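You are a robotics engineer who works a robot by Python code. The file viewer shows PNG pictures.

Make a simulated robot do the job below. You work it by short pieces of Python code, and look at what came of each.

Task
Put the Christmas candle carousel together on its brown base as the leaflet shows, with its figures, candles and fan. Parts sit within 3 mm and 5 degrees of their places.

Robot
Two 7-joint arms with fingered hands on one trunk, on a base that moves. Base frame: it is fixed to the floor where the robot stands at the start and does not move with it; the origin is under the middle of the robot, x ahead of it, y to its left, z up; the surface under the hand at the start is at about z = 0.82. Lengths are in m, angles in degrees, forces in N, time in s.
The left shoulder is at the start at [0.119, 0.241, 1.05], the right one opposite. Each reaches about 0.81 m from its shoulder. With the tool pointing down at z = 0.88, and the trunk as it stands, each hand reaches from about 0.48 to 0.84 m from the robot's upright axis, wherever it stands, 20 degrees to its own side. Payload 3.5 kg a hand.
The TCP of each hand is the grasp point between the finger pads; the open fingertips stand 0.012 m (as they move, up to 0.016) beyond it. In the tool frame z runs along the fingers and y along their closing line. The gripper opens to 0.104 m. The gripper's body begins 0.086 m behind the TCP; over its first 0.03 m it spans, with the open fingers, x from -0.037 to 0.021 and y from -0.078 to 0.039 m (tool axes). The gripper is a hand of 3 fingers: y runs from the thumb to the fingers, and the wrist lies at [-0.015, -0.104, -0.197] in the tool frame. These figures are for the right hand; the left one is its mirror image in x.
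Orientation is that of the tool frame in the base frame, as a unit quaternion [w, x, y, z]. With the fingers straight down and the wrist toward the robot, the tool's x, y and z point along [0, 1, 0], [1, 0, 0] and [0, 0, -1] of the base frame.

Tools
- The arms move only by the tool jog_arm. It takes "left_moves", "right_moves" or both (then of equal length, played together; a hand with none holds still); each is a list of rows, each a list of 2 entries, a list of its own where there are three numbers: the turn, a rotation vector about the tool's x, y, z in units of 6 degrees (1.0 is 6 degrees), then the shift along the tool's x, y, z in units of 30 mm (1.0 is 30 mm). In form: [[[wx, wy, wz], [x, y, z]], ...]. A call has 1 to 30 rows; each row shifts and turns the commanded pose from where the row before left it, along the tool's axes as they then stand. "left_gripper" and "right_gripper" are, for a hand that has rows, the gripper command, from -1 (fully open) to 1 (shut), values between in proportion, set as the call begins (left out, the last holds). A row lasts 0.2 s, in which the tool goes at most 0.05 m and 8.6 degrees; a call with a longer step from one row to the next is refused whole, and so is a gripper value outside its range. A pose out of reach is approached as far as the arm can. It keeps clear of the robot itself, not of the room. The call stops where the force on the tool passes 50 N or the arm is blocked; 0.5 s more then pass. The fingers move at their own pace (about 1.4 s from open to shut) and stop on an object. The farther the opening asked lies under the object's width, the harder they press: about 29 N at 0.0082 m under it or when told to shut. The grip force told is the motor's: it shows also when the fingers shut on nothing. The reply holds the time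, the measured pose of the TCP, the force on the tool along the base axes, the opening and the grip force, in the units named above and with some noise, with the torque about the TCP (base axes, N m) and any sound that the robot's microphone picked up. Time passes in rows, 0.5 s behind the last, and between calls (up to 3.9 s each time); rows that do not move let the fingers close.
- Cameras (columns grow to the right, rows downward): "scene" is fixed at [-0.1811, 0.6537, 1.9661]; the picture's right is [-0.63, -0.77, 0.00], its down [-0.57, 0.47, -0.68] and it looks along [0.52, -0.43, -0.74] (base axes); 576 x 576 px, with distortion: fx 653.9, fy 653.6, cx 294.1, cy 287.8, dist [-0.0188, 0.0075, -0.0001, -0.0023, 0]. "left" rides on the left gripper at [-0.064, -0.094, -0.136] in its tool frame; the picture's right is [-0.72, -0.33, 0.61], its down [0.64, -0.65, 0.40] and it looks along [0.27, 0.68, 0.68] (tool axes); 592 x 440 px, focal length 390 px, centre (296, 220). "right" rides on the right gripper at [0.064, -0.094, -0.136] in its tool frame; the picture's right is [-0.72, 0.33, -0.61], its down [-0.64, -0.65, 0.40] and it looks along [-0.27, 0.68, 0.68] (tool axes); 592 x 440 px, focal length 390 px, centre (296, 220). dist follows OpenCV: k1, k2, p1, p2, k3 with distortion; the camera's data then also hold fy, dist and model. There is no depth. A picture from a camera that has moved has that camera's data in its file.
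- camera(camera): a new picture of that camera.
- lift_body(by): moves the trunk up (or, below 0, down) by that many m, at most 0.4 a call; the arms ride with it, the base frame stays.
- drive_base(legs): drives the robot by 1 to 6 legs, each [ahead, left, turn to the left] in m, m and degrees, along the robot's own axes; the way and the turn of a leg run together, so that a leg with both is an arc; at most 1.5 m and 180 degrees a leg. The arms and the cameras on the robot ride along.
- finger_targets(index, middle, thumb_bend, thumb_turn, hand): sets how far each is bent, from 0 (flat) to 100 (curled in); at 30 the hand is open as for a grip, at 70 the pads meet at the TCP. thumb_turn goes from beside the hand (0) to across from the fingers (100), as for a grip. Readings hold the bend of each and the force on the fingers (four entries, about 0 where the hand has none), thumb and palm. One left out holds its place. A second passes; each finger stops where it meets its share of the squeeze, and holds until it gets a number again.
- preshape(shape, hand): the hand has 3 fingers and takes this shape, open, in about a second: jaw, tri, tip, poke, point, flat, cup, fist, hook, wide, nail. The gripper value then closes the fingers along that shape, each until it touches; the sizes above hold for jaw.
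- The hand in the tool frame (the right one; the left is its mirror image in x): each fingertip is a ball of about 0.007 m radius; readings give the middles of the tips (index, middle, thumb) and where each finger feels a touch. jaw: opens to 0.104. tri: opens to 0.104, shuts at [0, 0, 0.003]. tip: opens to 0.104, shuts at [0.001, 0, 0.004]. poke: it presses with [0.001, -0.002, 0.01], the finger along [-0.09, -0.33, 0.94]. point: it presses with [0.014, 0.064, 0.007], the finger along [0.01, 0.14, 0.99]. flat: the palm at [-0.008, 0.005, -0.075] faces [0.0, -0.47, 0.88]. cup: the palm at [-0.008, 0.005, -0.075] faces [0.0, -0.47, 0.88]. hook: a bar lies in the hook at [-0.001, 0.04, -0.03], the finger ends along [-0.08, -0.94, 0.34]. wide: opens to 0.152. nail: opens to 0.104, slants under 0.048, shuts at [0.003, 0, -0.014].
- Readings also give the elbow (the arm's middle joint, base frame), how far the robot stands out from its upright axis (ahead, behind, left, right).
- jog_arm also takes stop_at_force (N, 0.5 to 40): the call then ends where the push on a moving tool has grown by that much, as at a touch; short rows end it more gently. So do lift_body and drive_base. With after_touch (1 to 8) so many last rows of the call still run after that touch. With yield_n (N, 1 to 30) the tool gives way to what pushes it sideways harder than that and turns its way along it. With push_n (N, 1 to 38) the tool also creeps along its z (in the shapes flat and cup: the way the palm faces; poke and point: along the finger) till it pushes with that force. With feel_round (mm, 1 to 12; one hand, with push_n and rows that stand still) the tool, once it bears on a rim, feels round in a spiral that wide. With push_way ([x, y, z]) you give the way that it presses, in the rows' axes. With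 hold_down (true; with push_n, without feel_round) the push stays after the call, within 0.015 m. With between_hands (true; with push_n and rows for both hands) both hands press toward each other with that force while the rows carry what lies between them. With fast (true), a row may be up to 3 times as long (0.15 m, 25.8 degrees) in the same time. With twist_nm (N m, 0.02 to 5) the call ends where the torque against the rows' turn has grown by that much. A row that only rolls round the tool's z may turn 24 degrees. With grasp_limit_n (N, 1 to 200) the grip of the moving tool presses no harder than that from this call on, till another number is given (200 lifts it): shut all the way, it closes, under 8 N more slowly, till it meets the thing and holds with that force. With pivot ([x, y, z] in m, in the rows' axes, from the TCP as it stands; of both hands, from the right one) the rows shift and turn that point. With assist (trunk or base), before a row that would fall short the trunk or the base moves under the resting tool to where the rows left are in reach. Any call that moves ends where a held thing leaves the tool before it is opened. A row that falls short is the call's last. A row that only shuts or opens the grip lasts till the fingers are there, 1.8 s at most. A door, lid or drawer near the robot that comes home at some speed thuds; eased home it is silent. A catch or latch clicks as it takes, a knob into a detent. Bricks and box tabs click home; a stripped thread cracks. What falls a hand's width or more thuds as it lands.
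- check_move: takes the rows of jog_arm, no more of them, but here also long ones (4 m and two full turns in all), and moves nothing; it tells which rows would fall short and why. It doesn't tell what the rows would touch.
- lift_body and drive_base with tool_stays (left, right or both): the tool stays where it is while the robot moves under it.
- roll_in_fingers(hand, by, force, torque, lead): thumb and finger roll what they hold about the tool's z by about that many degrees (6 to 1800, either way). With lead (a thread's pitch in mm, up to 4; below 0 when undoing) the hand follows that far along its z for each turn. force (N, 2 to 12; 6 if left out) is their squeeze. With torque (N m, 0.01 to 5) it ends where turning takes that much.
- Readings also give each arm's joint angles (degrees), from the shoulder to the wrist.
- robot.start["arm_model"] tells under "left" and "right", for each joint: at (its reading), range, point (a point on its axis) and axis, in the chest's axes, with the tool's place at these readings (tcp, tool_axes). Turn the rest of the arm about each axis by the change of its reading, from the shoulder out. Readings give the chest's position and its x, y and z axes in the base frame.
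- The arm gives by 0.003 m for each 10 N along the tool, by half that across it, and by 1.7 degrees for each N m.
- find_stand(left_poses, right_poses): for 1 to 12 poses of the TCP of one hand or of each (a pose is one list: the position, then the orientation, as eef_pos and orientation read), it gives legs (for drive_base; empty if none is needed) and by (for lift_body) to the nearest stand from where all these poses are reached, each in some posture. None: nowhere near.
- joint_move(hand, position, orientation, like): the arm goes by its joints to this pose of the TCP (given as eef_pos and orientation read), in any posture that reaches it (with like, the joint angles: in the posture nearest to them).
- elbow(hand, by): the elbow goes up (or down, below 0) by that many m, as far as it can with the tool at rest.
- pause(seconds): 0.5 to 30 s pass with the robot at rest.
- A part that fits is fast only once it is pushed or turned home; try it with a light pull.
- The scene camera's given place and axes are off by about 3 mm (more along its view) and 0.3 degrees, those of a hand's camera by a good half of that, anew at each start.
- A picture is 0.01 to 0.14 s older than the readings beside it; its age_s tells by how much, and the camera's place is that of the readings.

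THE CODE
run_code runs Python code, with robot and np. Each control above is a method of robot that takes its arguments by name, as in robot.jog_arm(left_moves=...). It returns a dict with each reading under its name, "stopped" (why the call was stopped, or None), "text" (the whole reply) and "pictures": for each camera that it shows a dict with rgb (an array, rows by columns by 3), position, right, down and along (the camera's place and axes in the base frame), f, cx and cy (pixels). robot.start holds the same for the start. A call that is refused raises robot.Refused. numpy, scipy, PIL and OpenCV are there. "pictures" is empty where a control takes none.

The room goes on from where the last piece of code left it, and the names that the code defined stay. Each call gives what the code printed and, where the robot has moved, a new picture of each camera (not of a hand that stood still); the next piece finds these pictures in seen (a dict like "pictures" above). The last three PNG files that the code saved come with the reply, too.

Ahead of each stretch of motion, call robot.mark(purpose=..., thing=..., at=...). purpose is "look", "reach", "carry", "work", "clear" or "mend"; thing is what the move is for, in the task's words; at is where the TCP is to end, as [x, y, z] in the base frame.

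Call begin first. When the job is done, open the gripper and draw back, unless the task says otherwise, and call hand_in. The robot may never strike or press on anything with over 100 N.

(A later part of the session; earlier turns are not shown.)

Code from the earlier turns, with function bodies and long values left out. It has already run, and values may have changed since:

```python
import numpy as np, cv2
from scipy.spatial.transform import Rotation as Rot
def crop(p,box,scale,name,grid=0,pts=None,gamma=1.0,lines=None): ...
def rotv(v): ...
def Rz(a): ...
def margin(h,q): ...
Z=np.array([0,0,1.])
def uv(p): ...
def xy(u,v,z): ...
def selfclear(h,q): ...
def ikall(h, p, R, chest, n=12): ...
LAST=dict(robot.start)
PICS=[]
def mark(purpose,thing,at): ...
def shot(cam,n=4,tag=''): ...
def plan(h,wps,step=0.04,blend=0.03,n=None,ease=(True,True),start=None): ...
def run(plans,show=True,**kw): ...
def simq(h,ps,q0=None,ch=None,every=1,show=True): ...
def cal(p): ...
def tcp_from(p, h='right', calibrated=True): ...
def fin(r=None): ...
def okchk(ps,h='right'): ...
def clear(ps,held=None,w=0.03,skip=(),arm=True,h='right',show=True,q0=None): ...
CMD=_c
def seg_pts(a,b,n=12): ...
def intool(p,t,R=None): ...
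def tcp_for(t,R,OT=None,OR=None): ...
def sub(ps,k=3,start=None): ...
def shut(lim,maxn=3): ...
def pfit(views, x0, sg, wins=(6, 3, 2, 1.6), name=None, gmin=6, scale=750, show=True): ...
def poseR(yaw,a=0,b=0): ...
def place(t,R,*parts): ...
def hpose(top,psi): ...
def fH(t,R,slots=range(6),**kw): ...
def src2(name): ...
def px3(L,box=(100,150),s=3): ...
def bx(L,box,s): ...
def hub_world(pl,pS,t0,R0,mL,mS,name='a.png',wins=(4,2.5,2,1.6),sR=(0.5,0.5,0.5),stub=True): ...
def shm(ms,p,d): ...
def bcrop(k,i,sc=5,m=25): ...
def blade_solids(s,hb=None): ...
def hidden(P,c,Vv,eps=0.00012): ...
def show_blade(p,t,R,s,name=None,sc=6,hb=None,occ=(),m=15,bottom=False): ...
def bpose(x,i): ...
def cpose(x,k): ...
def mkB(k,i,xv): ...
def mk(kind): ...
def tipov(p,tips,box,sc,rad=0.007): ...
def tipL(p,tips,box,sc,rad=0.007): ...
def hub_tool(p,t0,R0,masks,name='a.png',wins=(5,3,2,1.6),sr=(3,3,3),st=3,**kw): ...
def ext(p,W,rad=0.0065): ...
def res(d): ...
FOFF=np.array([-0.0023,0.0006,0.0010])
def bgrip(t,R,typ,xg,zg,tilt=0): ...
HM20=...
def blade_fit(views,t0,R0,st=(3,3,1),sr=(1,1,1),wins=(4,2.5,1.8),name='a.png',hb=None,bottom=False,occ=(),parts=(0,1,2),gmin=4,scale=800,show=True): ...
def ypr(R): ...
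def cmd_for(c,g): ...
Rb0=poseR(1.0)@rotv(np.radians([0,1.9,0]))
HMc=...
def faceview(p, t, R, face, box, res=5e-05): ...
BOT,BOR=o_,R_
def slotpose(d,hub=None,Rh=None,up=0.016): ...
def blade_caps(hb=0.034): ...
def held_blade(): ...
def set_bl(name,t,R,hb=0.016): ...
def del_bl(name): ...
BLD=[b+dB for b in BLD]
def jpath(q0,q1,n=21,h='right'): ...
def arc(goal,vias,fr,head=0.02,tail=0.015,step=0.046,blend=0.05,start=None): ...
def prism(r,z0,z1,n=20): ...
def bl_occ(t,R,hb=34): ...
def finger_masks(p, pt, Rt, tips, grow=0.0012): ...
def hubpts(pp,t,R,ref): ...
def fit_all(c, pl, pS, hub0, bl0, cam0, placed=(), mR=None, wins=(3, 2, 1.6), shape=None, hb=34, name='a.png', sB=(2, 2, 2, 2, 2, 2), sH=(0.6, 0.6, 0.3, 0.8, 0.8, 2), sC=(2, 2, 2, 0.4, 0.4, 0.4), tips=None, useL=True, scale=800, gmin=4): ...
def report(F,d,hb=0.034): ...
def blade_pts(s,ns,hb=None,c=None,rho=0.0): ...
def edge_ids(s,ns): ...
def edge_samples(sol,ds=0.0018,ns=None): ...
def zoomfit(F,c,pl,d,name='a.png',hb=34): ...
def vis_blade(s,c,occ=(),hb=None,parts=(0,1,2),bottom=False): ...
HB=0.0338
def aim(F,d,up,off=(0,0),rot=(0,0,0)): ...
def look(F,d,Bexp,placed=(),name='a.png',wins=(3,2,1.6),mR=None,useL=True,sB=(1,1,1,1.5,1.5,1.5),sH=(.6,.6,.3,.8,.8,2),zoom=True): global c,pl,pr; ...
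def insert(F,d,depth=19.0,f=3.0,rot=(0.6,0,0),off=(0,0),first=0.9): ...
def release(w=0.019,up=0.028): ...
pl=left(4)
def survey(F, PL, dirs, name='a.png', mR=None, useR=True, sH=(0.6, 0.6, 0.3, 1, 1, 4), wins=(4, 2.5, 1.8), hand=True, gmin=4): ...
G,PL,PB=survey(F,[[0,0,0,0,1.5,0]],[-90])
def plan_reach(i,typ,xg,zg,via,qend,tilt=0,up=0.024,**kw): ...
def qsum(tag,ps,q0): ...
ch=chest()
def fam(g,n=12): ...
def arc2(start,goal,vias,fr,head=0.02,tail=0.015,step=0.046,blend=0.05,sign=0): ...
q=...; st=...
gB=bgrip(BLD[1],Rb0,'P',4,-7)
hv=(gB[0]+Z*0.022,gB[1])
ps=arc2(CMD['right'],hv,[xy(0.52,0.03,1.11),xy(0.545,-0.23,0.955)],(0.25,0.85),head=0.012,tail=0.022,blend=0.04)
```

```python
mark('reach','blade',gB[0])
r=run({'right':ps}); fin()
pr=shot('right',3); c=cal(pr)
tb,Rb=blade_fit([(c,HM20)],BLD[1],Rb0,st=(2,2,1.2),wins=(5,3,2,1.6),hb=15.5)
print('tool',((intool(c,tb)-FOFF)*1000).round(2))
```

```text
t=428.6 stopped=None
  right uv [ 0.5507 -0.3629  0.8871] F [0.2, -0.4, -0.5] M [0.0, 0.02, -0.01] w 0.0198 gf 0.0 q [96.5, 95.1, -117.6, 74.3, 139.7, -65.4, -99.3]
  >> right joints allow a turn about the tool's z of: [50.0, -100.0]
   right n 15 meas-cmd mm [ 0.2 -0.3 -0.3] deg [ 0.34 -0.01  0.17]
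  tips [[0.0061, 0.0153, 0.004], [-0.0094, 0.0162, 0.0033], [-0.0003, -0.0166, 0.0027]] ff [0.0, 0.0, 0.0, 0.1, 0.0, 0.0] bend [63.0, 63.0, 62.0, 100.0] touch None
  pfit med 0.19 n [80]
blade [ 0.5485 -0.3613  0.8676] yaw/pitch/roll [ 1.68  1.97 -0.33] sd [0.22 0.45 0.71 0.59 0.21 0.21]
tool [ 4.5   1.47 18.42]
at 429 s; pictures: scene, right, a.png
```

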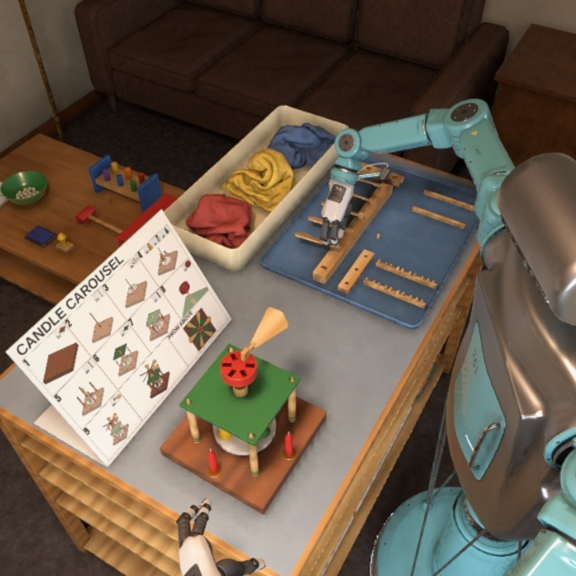

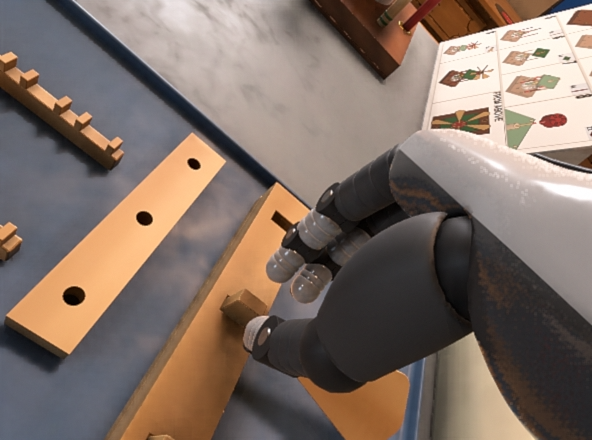

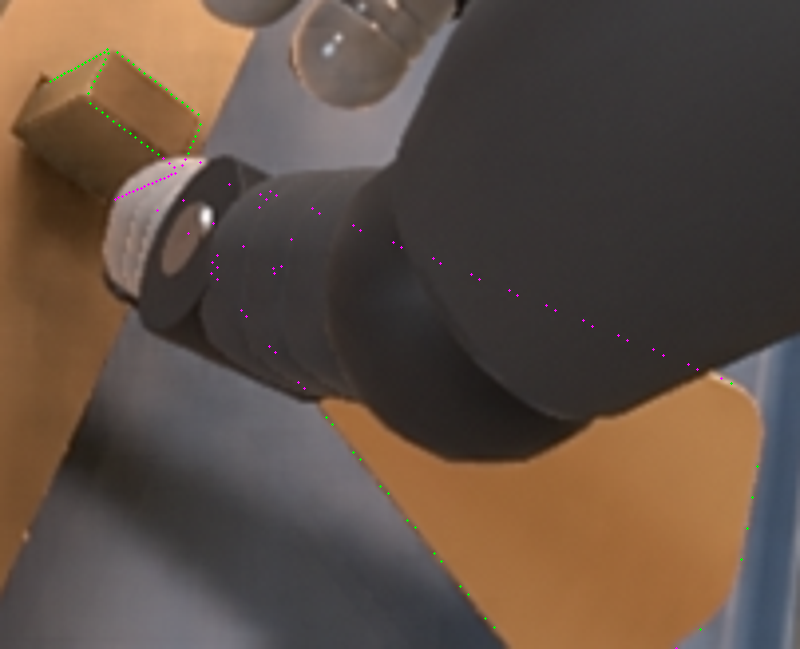

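```python
def descend(tb,yaw,typ,xg,zg,dyaw,tilt=0,dy=0.8):
    global pr,c
    Rg=poseR(yaw+dyaw)@rotv(np.radians([0,1.9,0]))
    piv=tb+poseR(yaw)@np.array([xg,0,0])/1000
    g=bgrip(piv+Rg@np.array([0,dy*(1 if typ=='P' else -1),0])/1000,Rg,typ,0,zg-xg*0.033,tilt); gc=cmd_for(c,g); print((uv(gc[0]-CMD['right'][0])*1000).round(1))
    ps=plan('right',[(gc[0]+Z*0.014,gc[1]),gc],step=0.007,blend=0.006)
    r=run({'right':ps},stop_at_force=1.5); fin(); pr=shot('right',3); c=cal(pr)
tbm=tb+(c['position']-tb)/np.linalg.norm(c['position']-tb)*0.0006
descend(tbm,1.3,'P',4.0,-6.8,4.0)
tb2,Rb2=blade_fit([(c,HM20)],tbm,Rb,st=(1.5,1.5,1),hb=15.5)
print('tool',((intool(c,tb2)-FOFF)*1000).round(2))
crop(pr,(200,220,360,360),6.5,'b.png',gamma=0.7)
```

```text
[ -1.4   1.9 -21.7]
t=430.7 stopped=None
  right uv [ 0.5489 -0.3608  0.8647] F [0.0, 0.1, -0.1] M [-0.05, -0.03, 0.0] w 0.0198 gf 0.2 q [93.7, 91.4, -120.3, 71.3, 143.6, -64.5, -105.8]
  >> right joints allow a turn about the tool's z of: [50.0, -90.0]
   right n 8 meas-cmd mm [ 0.   0.  -0.2] deg [ 0.01 -0.18 -0.17]
  tips [[0.0061, 0.0153, 0.004], [-0.0094, 0.0162, 0.0033], [-0.0003, -0.0166, 0.0027]] ff [0.0, 0.0, 0.0, 0.0, 0.0, 0.1] bend [63.0, 63.0, 62.0, 100.0] touch None
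  pfit med 0.30 n [80]
blade [ 0.5487 -0.3595  0.8677] yaw/pitch/roll [ 0.93  1.6  -1.06] sd [0.16 0.34 0.46 0.58 0.14 0.15]
tool [ 3.17  1.03 -2.47]
at 431 s; pictures: scene, right, a.png, b.png
```

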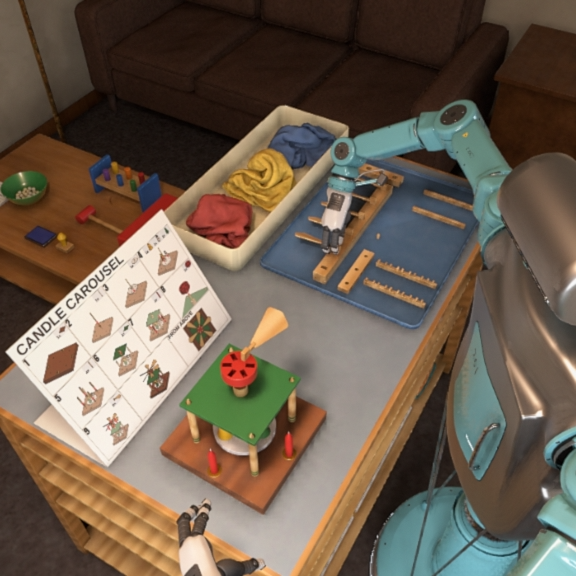

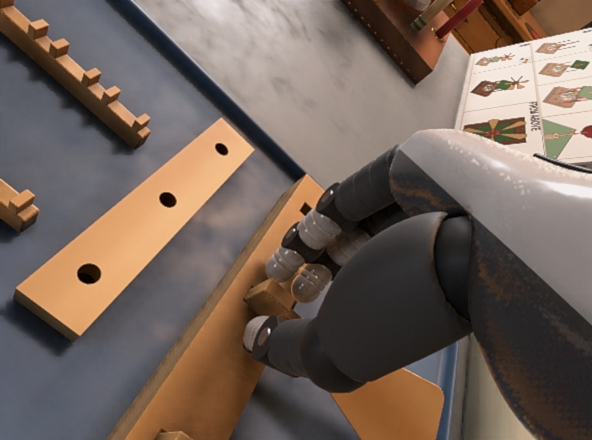

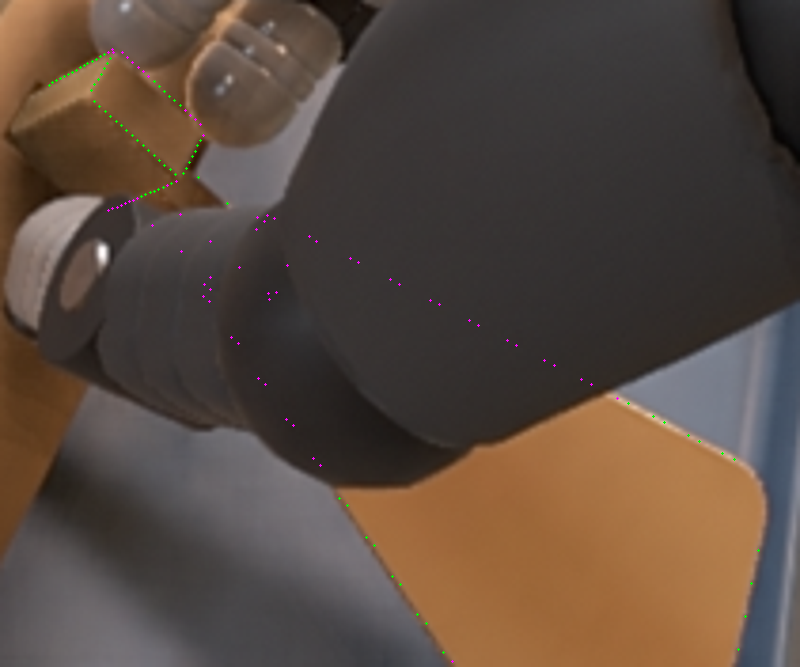

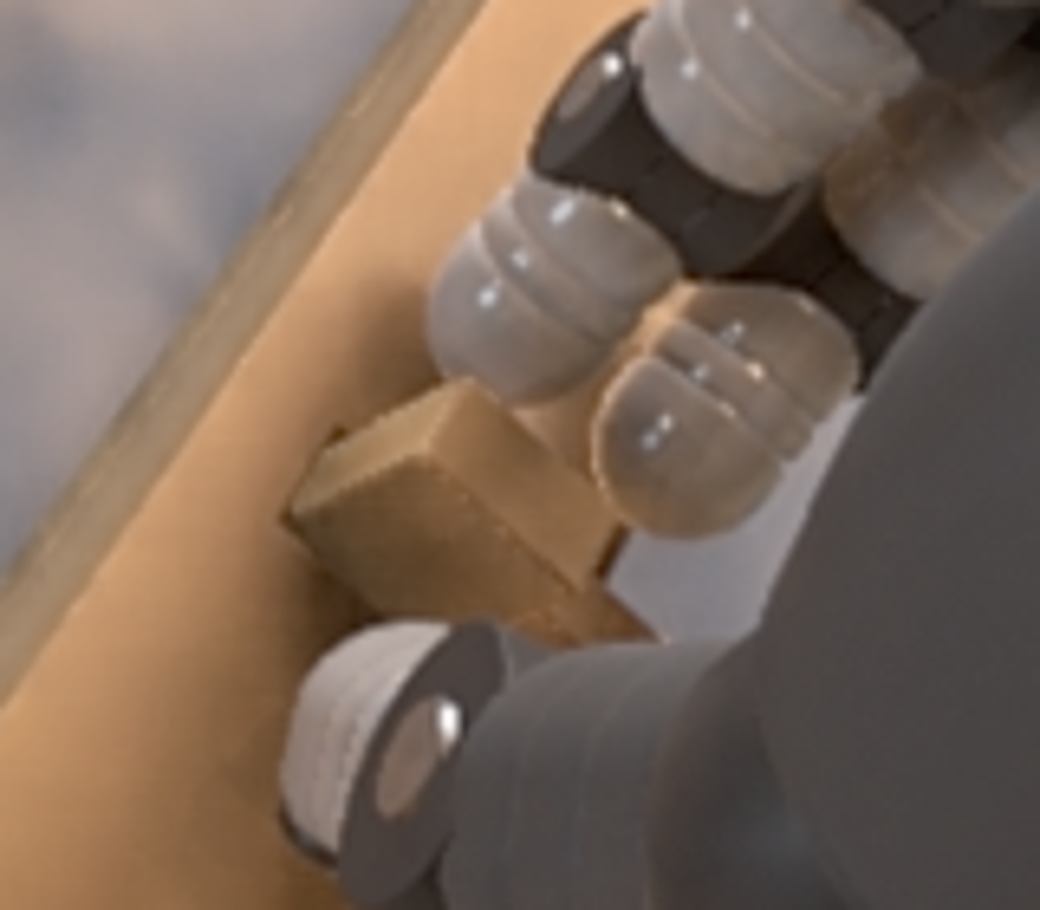

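```python
k0=[k for k,p in enumerate(PICS) if p['cam']=='right' and abs(p['t']-412.4)<0.05][0]; c0=cal(PICS[k0]); print(k0)
t_,R_=blade_fit([(c0,HM20)],xy(0.5469,-0.2935,0.8693),Rb0,st=(1.5,1.5,1),hb=15.5,name=None); print('tool',((intool(c0,t_)-FOFF)*1000).round(2))
def rack_fit(c,t0,w=33.6,free=False,mask=HM20,name=None,vr=(-0.06,0.02)):
    def fn(x,p):
        R=poseR(1.3+x[2]); t=t0+xy(x[0],0,x[1])/1000; ww=(w+x[3])/2000
        P,T=place(t,R,seg_pts(np.array([-ww,vr[0],0]),np.array([-ww,vr[1],0]),40),seg_pts(np.array([ww,vr[0],0]),np.array([ww,vr[1],0]),40)); return p,P,T
    x,sd=pfit([(c,fn,mask)],np.zeros(4),[3,0.01 if free else 3,1,2 if free else 0.01],wins=(4,2.5,1.6),name=name,gmin=4)
    t=t0+xy(x[0],0,x[1])/1000; print('rack',uv(t).round(4),'yaw',(1.3+x[2]).round(2),'w',(w+x[3]).round(2),'sd',sd.round(2),'height under tcp',((tcp_from(c)[0]-t)[2]*1000).round(2)); return t
_=rack_fit(c0,xy(0.5464,-0.2935,0.853),name='a.png'); _=rack_fit(c,xy(0.548,-0.3605,0.853),name='b.png')
```

```text
265
  pfit med 0.21 n [80]
blade [ 0.5473 -0.293   0.8691] yaw/pitch/roll [ 1.03  2.09 -0.08] sd [0.18 0.32 0.46 0.52 0.14 0.14]
tool [ 3.53 -0.02 -3.76]
  pfit med 0.07 n [59]
rack [ 0.5468 -0.2935  0.8508] yaw 1.1 w 33.6 sd [0.08 0.24 0.06 0.01] height under tcp 15.48
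  pfit med 0.08 n [62]
rack [ 0.5482 -0.3605  0.8506] yaw 1.06 w 33.6 sd [0.07 0.22 0.06 0.01] height under tcp 15.6
at 431 s; pictures: a.png, b.png
```

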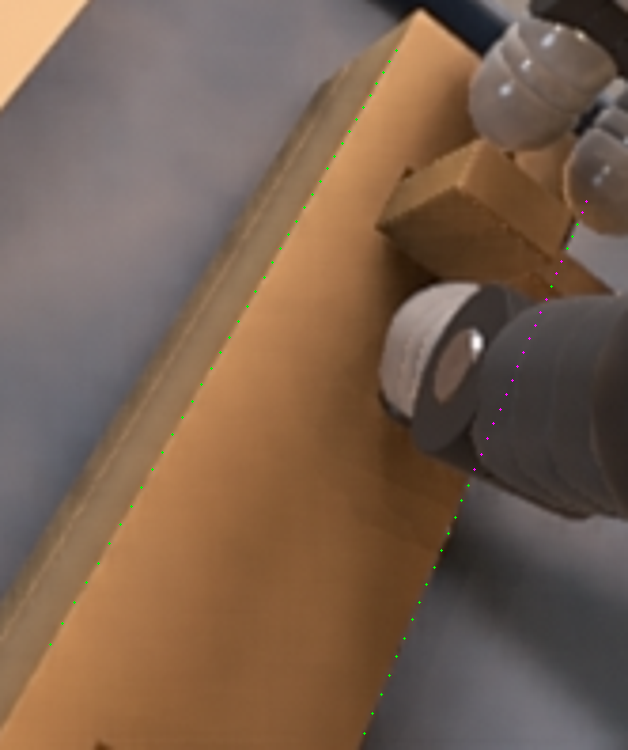

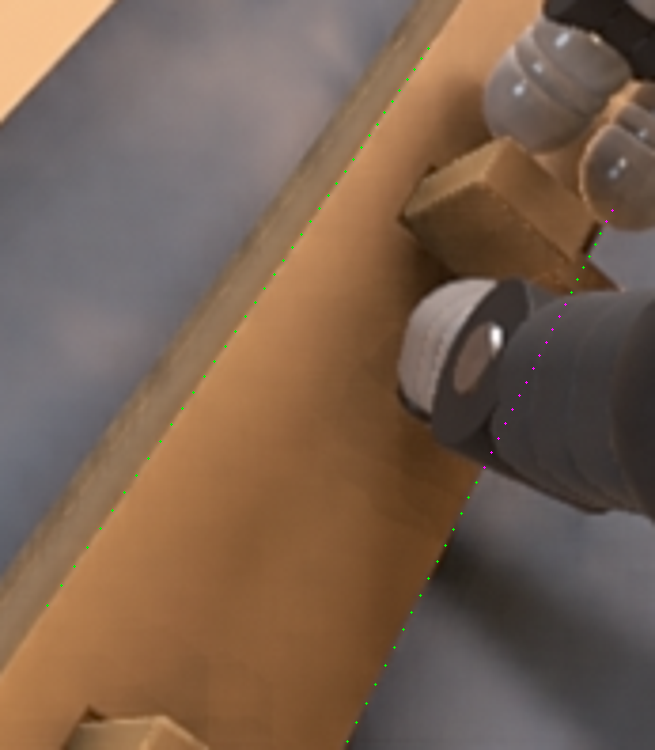

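```python
def grip_lift(tb,Rb,d,typ,mask=None,lim=12,up=0.028):
    global pr,c,BOT,BOR
    mask=HMc if mask is None else mask
    shut(lim); ff=np.array(LAST['right_finger_forces']) if 'right_finger_forces' in LAST else None
    return ff
print([k for k in LAST if k.startswith('right')])
shut(12)
pr=shot('right',3); c=cal(pr)
crop(pr,(200,220,360,360),6.5,'b.png',gamma=0.7)
```

```text
['right_eef_pos', 'right_orientation', 'right_ft_force', 'right_moment', 'right_gripper_width', 'right_finger_force', 'right_shape', 'right_bend', 'right_finger forces', 'right_fingertips', 'right_joint angles', 'right_elbow', "right joints allow a turn about the tool's z of", 'right_touch', 'right_mean force']
t=432.2 stopped=None
  right uv [ 0.5488 -0.3603  0.8652] F [-0.6, 1.1, 0.9] M [0.02, -0.02, -0.03] w 0.0022 gf 11.8 q [93.8, 91.4, -120.3, 71.4, 143.5, -64.6, -105.8]
  >> right joints allow a turn about the tool's z of: [50.0, -90.0]
   right n 2 meas-cmd mm [-0.2  0.7  0.4] deg [ 0.03 -0.13  0.  ]
  tips [[0.0063, 0.0084, 0.0048], [-0.0095, 0.0074, 0.0043], [-0.0001, -0.0101, 0.0029]] ff [8.5, 3.0, 0.1, 0.0, 9.7, 0.1] bend [68.0, 70.0, 68.0, 100.0] touch [[0.0057, 0.0033, 0.0054], [-0.0099, 0.0018, 0.0038], [0.0001, -0.0048, 0.0032]]
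at 432 s; pictures: scene, right, b.png
```

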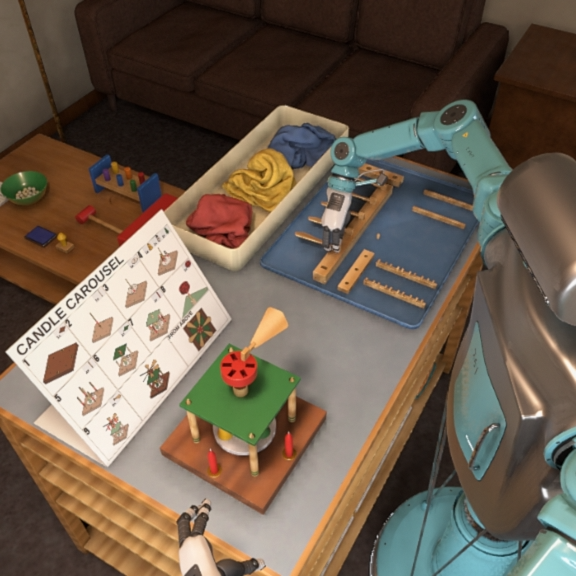

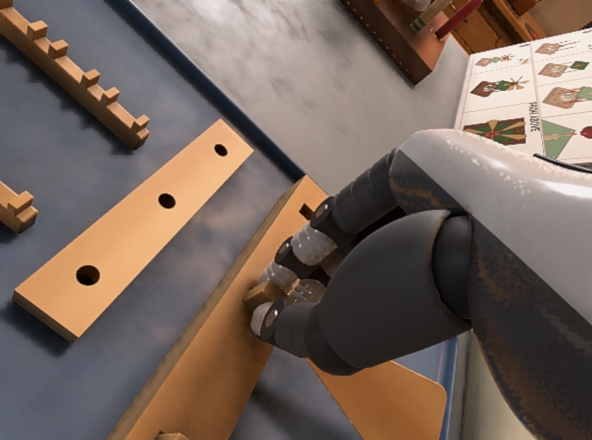

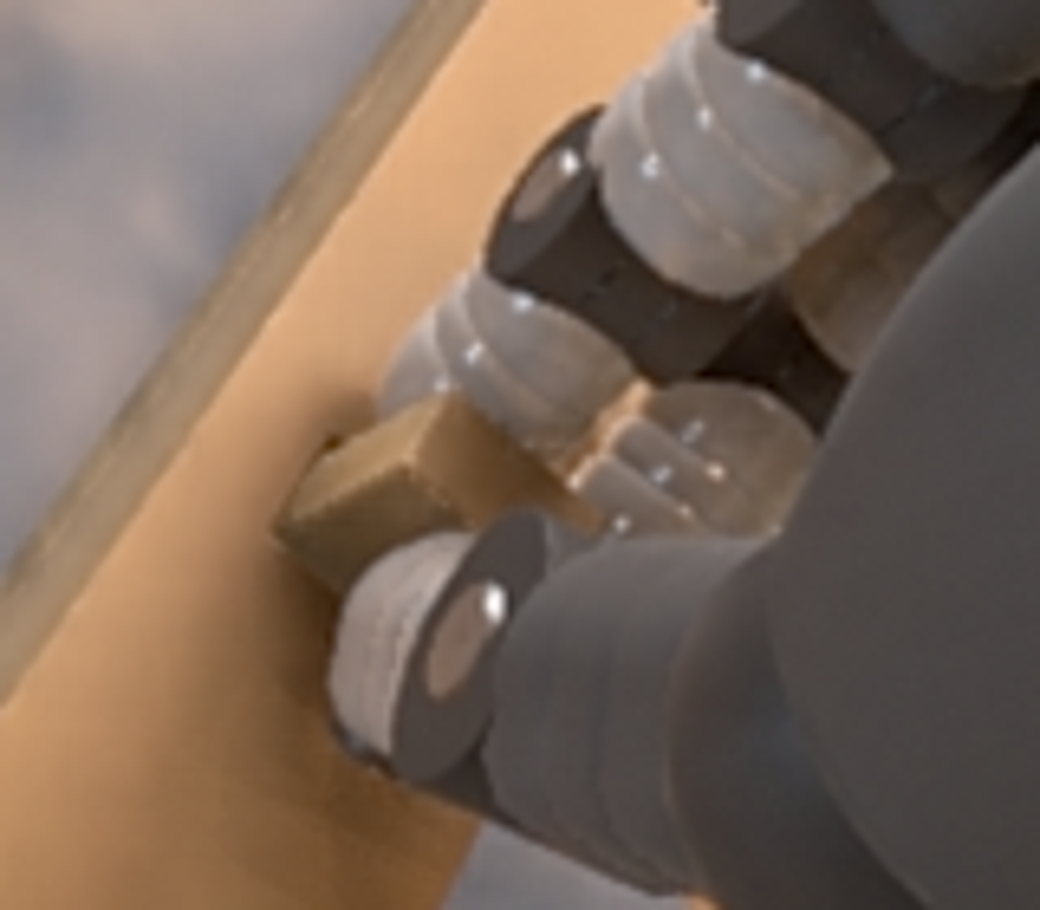

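```python
def in_rack(c,mask,tb,Rb,name='a.png',vr=(-0.06,0.02)):
    tr=rack_fit(c,tb-Z*0.0183,mask=mask,vr=vr); d=c['position']-tb; t0=tb+d/d[2]*(tr[2]+0.0183-tb[2])
    t,R=blade_fit([(c,mask)],t0,Rb,st=(1.5,1.5,0.25),sr=(1.5,1,1.5),hb=17,name=name,wins=(4,2.5,1.8)); o,oR=intool(c,t,R)
    print('in hand',((o-FOFF)*1000).round(2),Rot.from_matrix((np.diag([-1,1,-1.]) if oR[0,0]<0 else np.diag([1,-1,-1.]))@oR).as_euler('ZYX',degrees=True).round(2)); return t,R,o,oR
tb3,Rb3,BOT,BOR=in_rack(c,HMc,tb2,Rb2)
del_bl('bl1')
def carry_path(d,vias,fr,sign=0,up=0.007,tail=0.028,head=0.03):
    ts,Rs=slotpose(d,up=HB+up); goal=tcp_for(ts,Rs,BOT,BOR); p0,R0=CMD['right']
    pre=[(p0+Z*h,R0) for h in (0.003,0.010,0.021)]
    ps=arc2(pre[-1],goal,vias,fr,head=head-0.021+0.012,tail=tail,blend=0.04,sign=sign)
    return goal,pre+ps
goal,ps=carry_path(-30,[xy(0.545,-0.22,0.98),xy(0.52,0.03,1.135)],(0.2,0.85))
qsum('',ps,np.array(LAST['right_joint angles'],float)); print(okchk(ps)); clear(sub(ps)[12:-5],held_blade(),0.006,arm=False); clear(ps[3:],held_blade(),0.006,arm=False)
for p,R in ps: print(uv(p).round(3),ypr(R@BOR).round(0))
```

```text
pfit med 0.10 n [61]
rack [ 0.5483 -0.3595  0.8503] yaw 1.07 w 33.6 sd [0.07 0.23 0.06 0.01] height under tcp 16.44
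  pfit med 0.18 n [58]
blade [ 0.5481 -0.3614  0.8687] yaw/pitch/roll [2.17 0.69 1.14] sd [0.09 0.17 0.24 0.58 0.12 0.09]
in hand [ 4.01 -1.38 -2.92] [-2.9  -1.18  1.5 ]
 n 19 J2max 97.0 dq 12.0 margin 21.0 J5 minJ6 59.0 err 0.0033 self 0.129 [114.  38. -98. 102.  83. -59.  40.]
True
clear: held-f0 15@37, held-f0k 18@39, held-f0s 24@39, held-brack 24@0, held-hubb 30@39, hand-f0 30@39
clear: held-hubb 5@15, held-f0k 7@15, hand-f0k 12@15, held-hub 12@15, held-spindle 16@15, held-f0 17@13
[ 0.549 -0.36   0.869] [2. 1. 1.]
[ 0.549 -0.36   0.876] [2. 1. 1.]
[ 0.549 -0.36   0.887] [2. 1. 1.]
[ 0.549 -0.359  0.904] [2. 1. 1.]
[ 0.548 -0.33   0.923] [1. 1. 1.]
[ 0.547 -0.291  0.943] [-1.  1.  1.]
[ 0.546 -0.253  0.963] [-3.  1.  1.]
[ 0.544 -0.215  0.984] [-5.  1.  1.]
[ 0.541 -0.178  1.006] [-8.  1.  1.]
[ 0.537 -0.141  1.029] [-11.   1.   1.]
[ 0.533 -0.104  1.052] [-14.   1.   1.]
[ 0.53  -0.067  1.075] [-18.   1.   1.]
[ 0.526 -0.03   1.098] [-21.   1.   1.]
[0.522 0.007 1.12 ] [-24.   1.   1.]
[0.515 0.047 1.133] [-27.   1.   1.]
[0.502 0.088 1.13 ] [-28.   1.   1.]
[0.49  0.13  1.126] [-30.   1.   1.]
[0.483 0.151 1.111] [-31.   1.   1.]
[0.483 0.151 1.096] [-31.   1.   1.]
at 432 s; pictures: scene, a.png
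```

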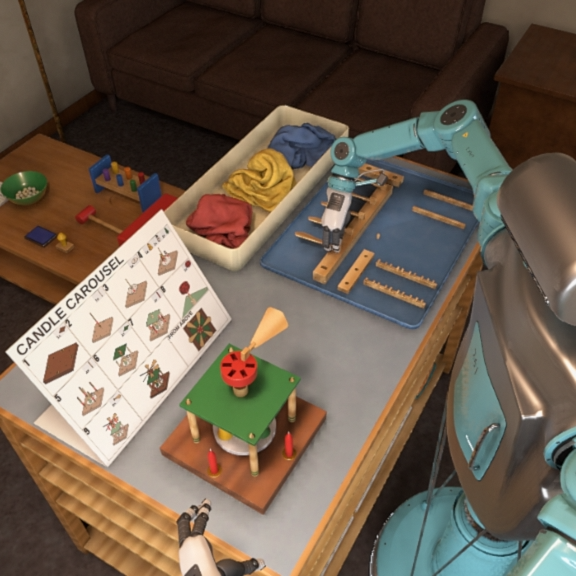

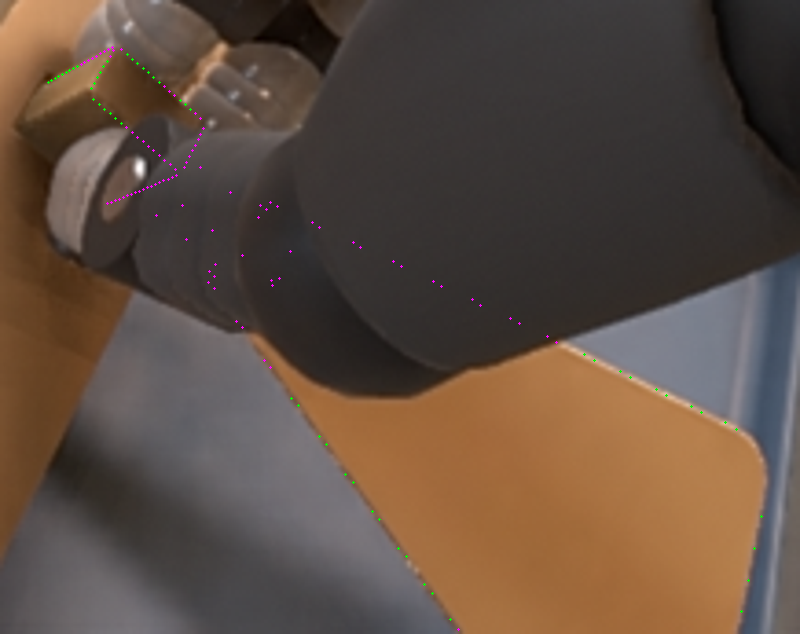

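```python
mark('carry','blade',goal[0]-Z*0.0226)
r=run({'right':ps}); fin()
Fp=dict(G); Fp['ot'],Fp['oR']=BOT,BOR
def look0(Fp,d,placed,mR=None,useL=True):
    # first look after a carry: hub first, then the blade
    global pr,c,pl
    pr=shot('right',4); c=cal(pr); pt,Rt=tcp_from(c); mR=HMc if mR is None else mR; H=Fp['H']; Bc=(pt+Rt@Fp['ot'],Rt@Fp['oR'])
    ref=H[1].T@(c['position']-H[0]); P,T=hubpts(c,*H,ref); ok=np.ones(len(P),bool)
    for o in bl_occ(*Bc,34)+[o for t_,R_ in placed for o in bl_occ(t_,R_,18)]: ok&=~hidden(P,c['position'],o,-0.002)
    def fn(x,p):
        P,T=hubpts(p,H[0]+xy(*x[:3])/1000,Rz(x[3])@H[1],ref); return p,P[ok],T[ok]
    x,sd=pfit([(c,fn,mR)],np.zeros(4),[2,2,2,2],wins=(8,5,3,2))
    Fq=dict(Fp); Fq['cam']=np.r_[x[:3],0,0,0]; Fq['H']=(H[0],Rz(x[3])@H[1])
    t,R=blade_fit([(c,mR)],*Bc,st=(.7,.7,.7),sr=(2,2,2),hb=33.8,bottom=True,wins=(10,6,3,2),name=None)
    Fq['ot'],Fq['oR']=intool(c,t,R)
    return look(Fq,d,None,placed,mR=mR,useL=useL)
F=look0(Fp,-30,PB)
```

```text
t=436.4 stopped=None
  right uv [0.4848 0.1523 1.0938] F [0.5, -0.2, -0.3] M [0.02, 0.0, -0.01] w 0.0021 gf 12.1 q [116.6, 36.8, -102.5, 101.2, 84.4, -55.9, 40.7]
  >> right joints allow a turn about the tool's z of: [140.0, -110.0]
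   right n 19 meas-cmd mm [ 0.9  0.9 -2.3] deg [-0.25 -0.04  0.02]
  tips [[0.0045, 0.007, 0.0041], [-0.0121, 0.0072, 0.0042], [-0.0017, -0.0098, 0.003]] ff [9.3, 2.8, 0.0, 0.2, 12.0, 0.0] bend [70.0, 69.0, 68.0, 100.0] touch [[0.0052, 0.0013, 0.0042], [-0.0115, 0.0015, 0.0031], [-0.0008, -0.005, 0.0027]]
  pfit med 0.16 n [157]
  pfit med 0.26 n [110]
blade [0.4826 0.1507 1.0978] yaw/pitch/roll [-25.13   3.67  -2.98] sd [0.15 0.14 0.28 0.18 0.12 0.09]
  pfit med 0.18 n [265]
  pfit med 0.16 n [265, 224]
hub [0.4642 0.1626 1.058 ] [-0.81  0.43  1.45] cam [ 0.2   0.75  0.37 -0.55  0.49  0.21]
tenon end in slot frame (out,ccw,up) [ 0.36 -3.05  5.21] yaw/pitch/roll [ 5.23  1.99 -3.41] sd [0.26 0.32 0.06 0.16 0.09 0.12]
in hand [ 2.59 -1.53 -2.69] [ 2.7   0.98 -2.55]
at 436 s; pictures: scene, right, b.png, a.png
```

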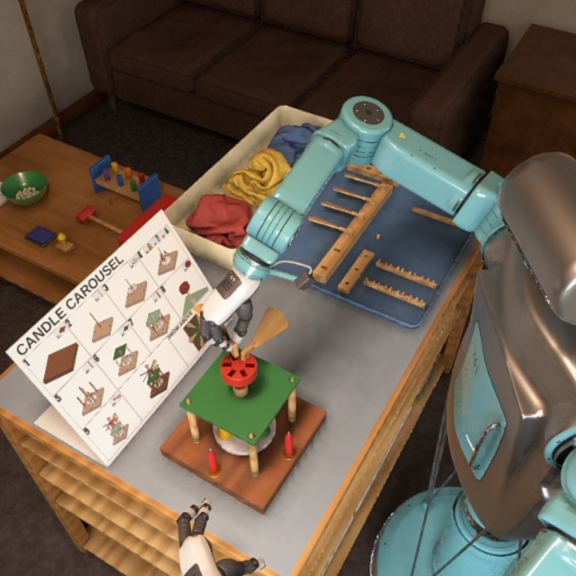

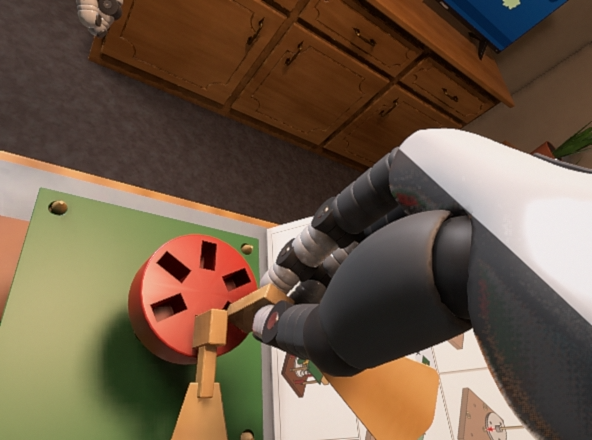

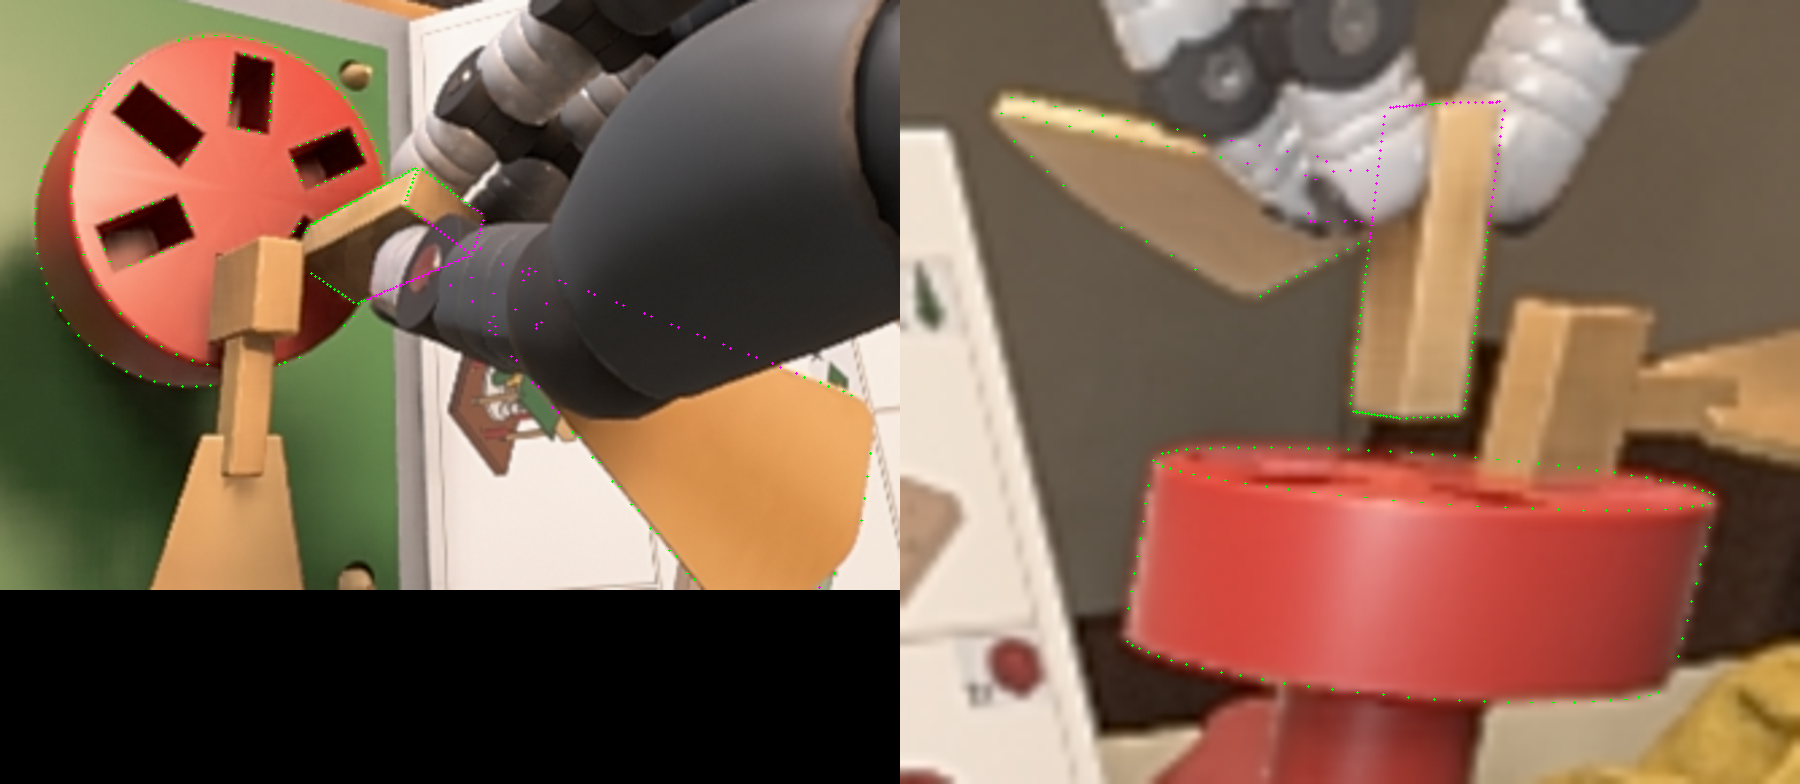

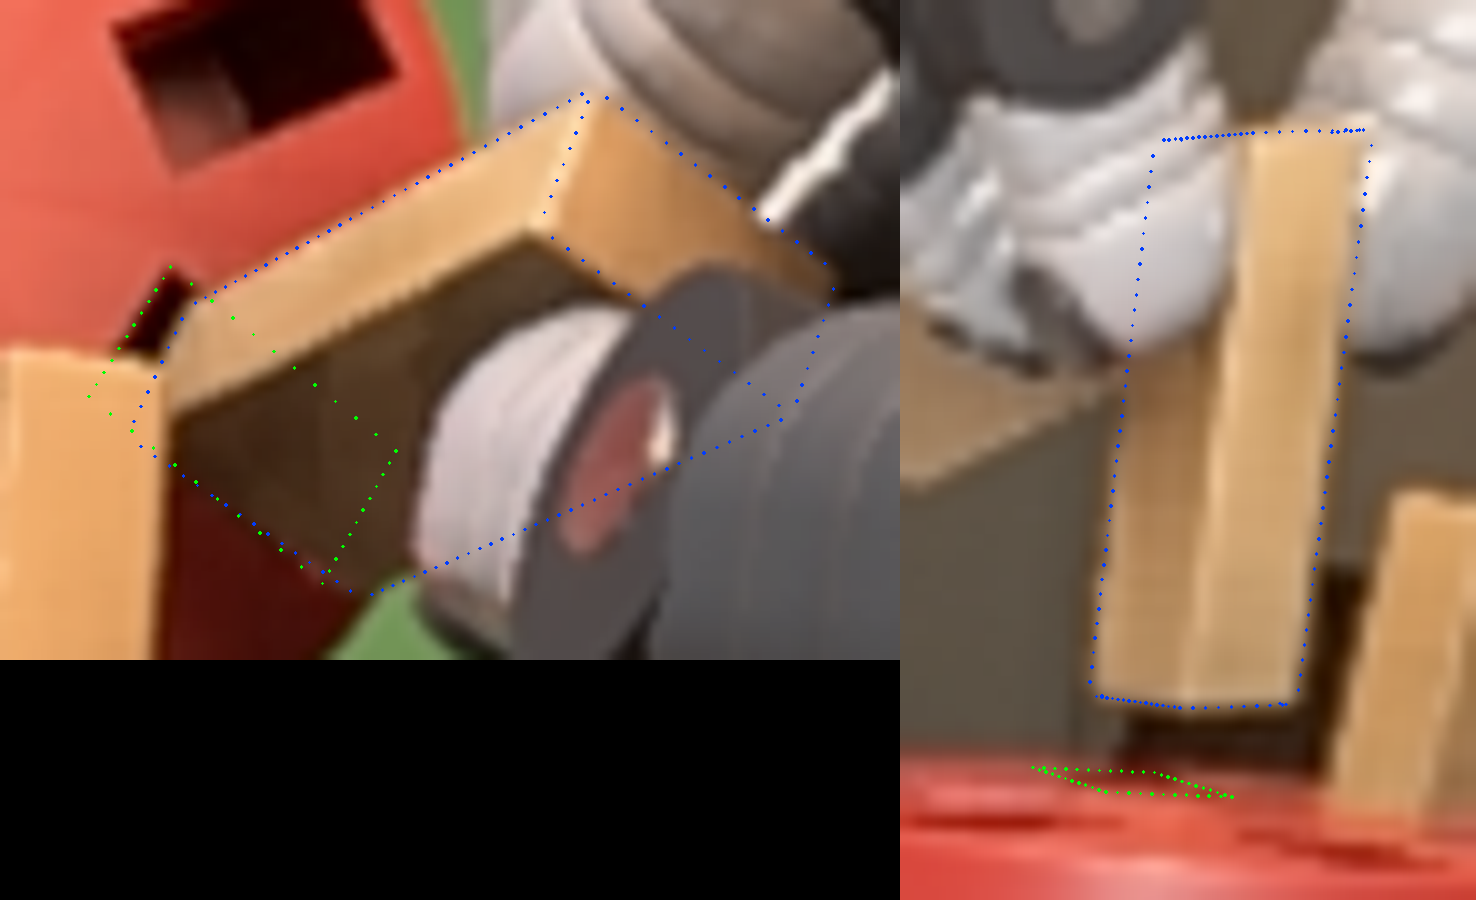

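```python
def approach(F,d,up=1.0,rot=(0,0,0),off=(0,0)):
    g,Bexp=aim(F,d,up,off,rot); P0,R0=CMD['right']; print((uv(g[0]-P0)*1000).round(2))
    rv=Rot.from_matrix(g[1]@R0.T).as_rotvec(); f=min(1,np.radians(5)/max(np.linalg.norm(rv),1e-6))
    ps=[(P0+(g[0]-P0)*np.array([f,f,0.3*f]),rotv(rv*f)@R0),(P0+(g[0]-P0)*np.array([1,1,0.8]),g[1]),g]
    r=run({'right':ps},stop_at_force=2); fin(); return r
r=approach(F,-30,1.0,rot=(-0.5,0,0))
F=look(F,-30,None,PB)
```

```text
[-0.54  1.58 -4.02]
t=437.4 stopped=None
  right uv [0.4832 0.1541 1.0905] F [0.0, 0.4, 0.3] M [0.02, 0.01, 0.02] w 0.0021 gf 11.9 q [117.4, 36.8, -104.1, 106.3, 74.1, -56.8, 54.4]
  >> right joints allow a turn about the tool's z of: [150.0, -120.0]
   right n 3 meas-cmd mm [ 0.3  0.8 -1.2] deg [-0.12 -0.08 -0.07]
  tips [[0.0045, 0.007, 0.0041], [-0.0121, 0.0072, 0.0042], [-0.0017, -0.0098, 0.003]] ff [9.2, 2.7, 0.0, 0.0, 12.0, 0.0] bend [70.0, 69.0, 68.0, 100.0] touch [[0.0048, 0.0017, 0.0039], [-0.0126, 0.0021, 0.0039], [-0.0009, -0.0053, 0.0027]]
  pfit med 0.22 n [271]
  pfit med 0.17 n [269, 222]
hub [0.4642 0.1625 1.058 ] [-0.97  0.33  1.61] cam [ 0.97  0.47  0.71 -0.47  0.53  0.21]
tenon end in slot frame (out,ccw,up) [-0.26  0.16  1.65] yaw/pitch/roll [-0.05  0.23  0.  ] sd [0.26 0.31 0.06 0.16 0.1  0.1 ]
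in hand [ 2.58 -1.76 -2.96] [ 2.94  1.23 -2.37]
at 437 s; pictures: scene, right, b.png, a.png
```

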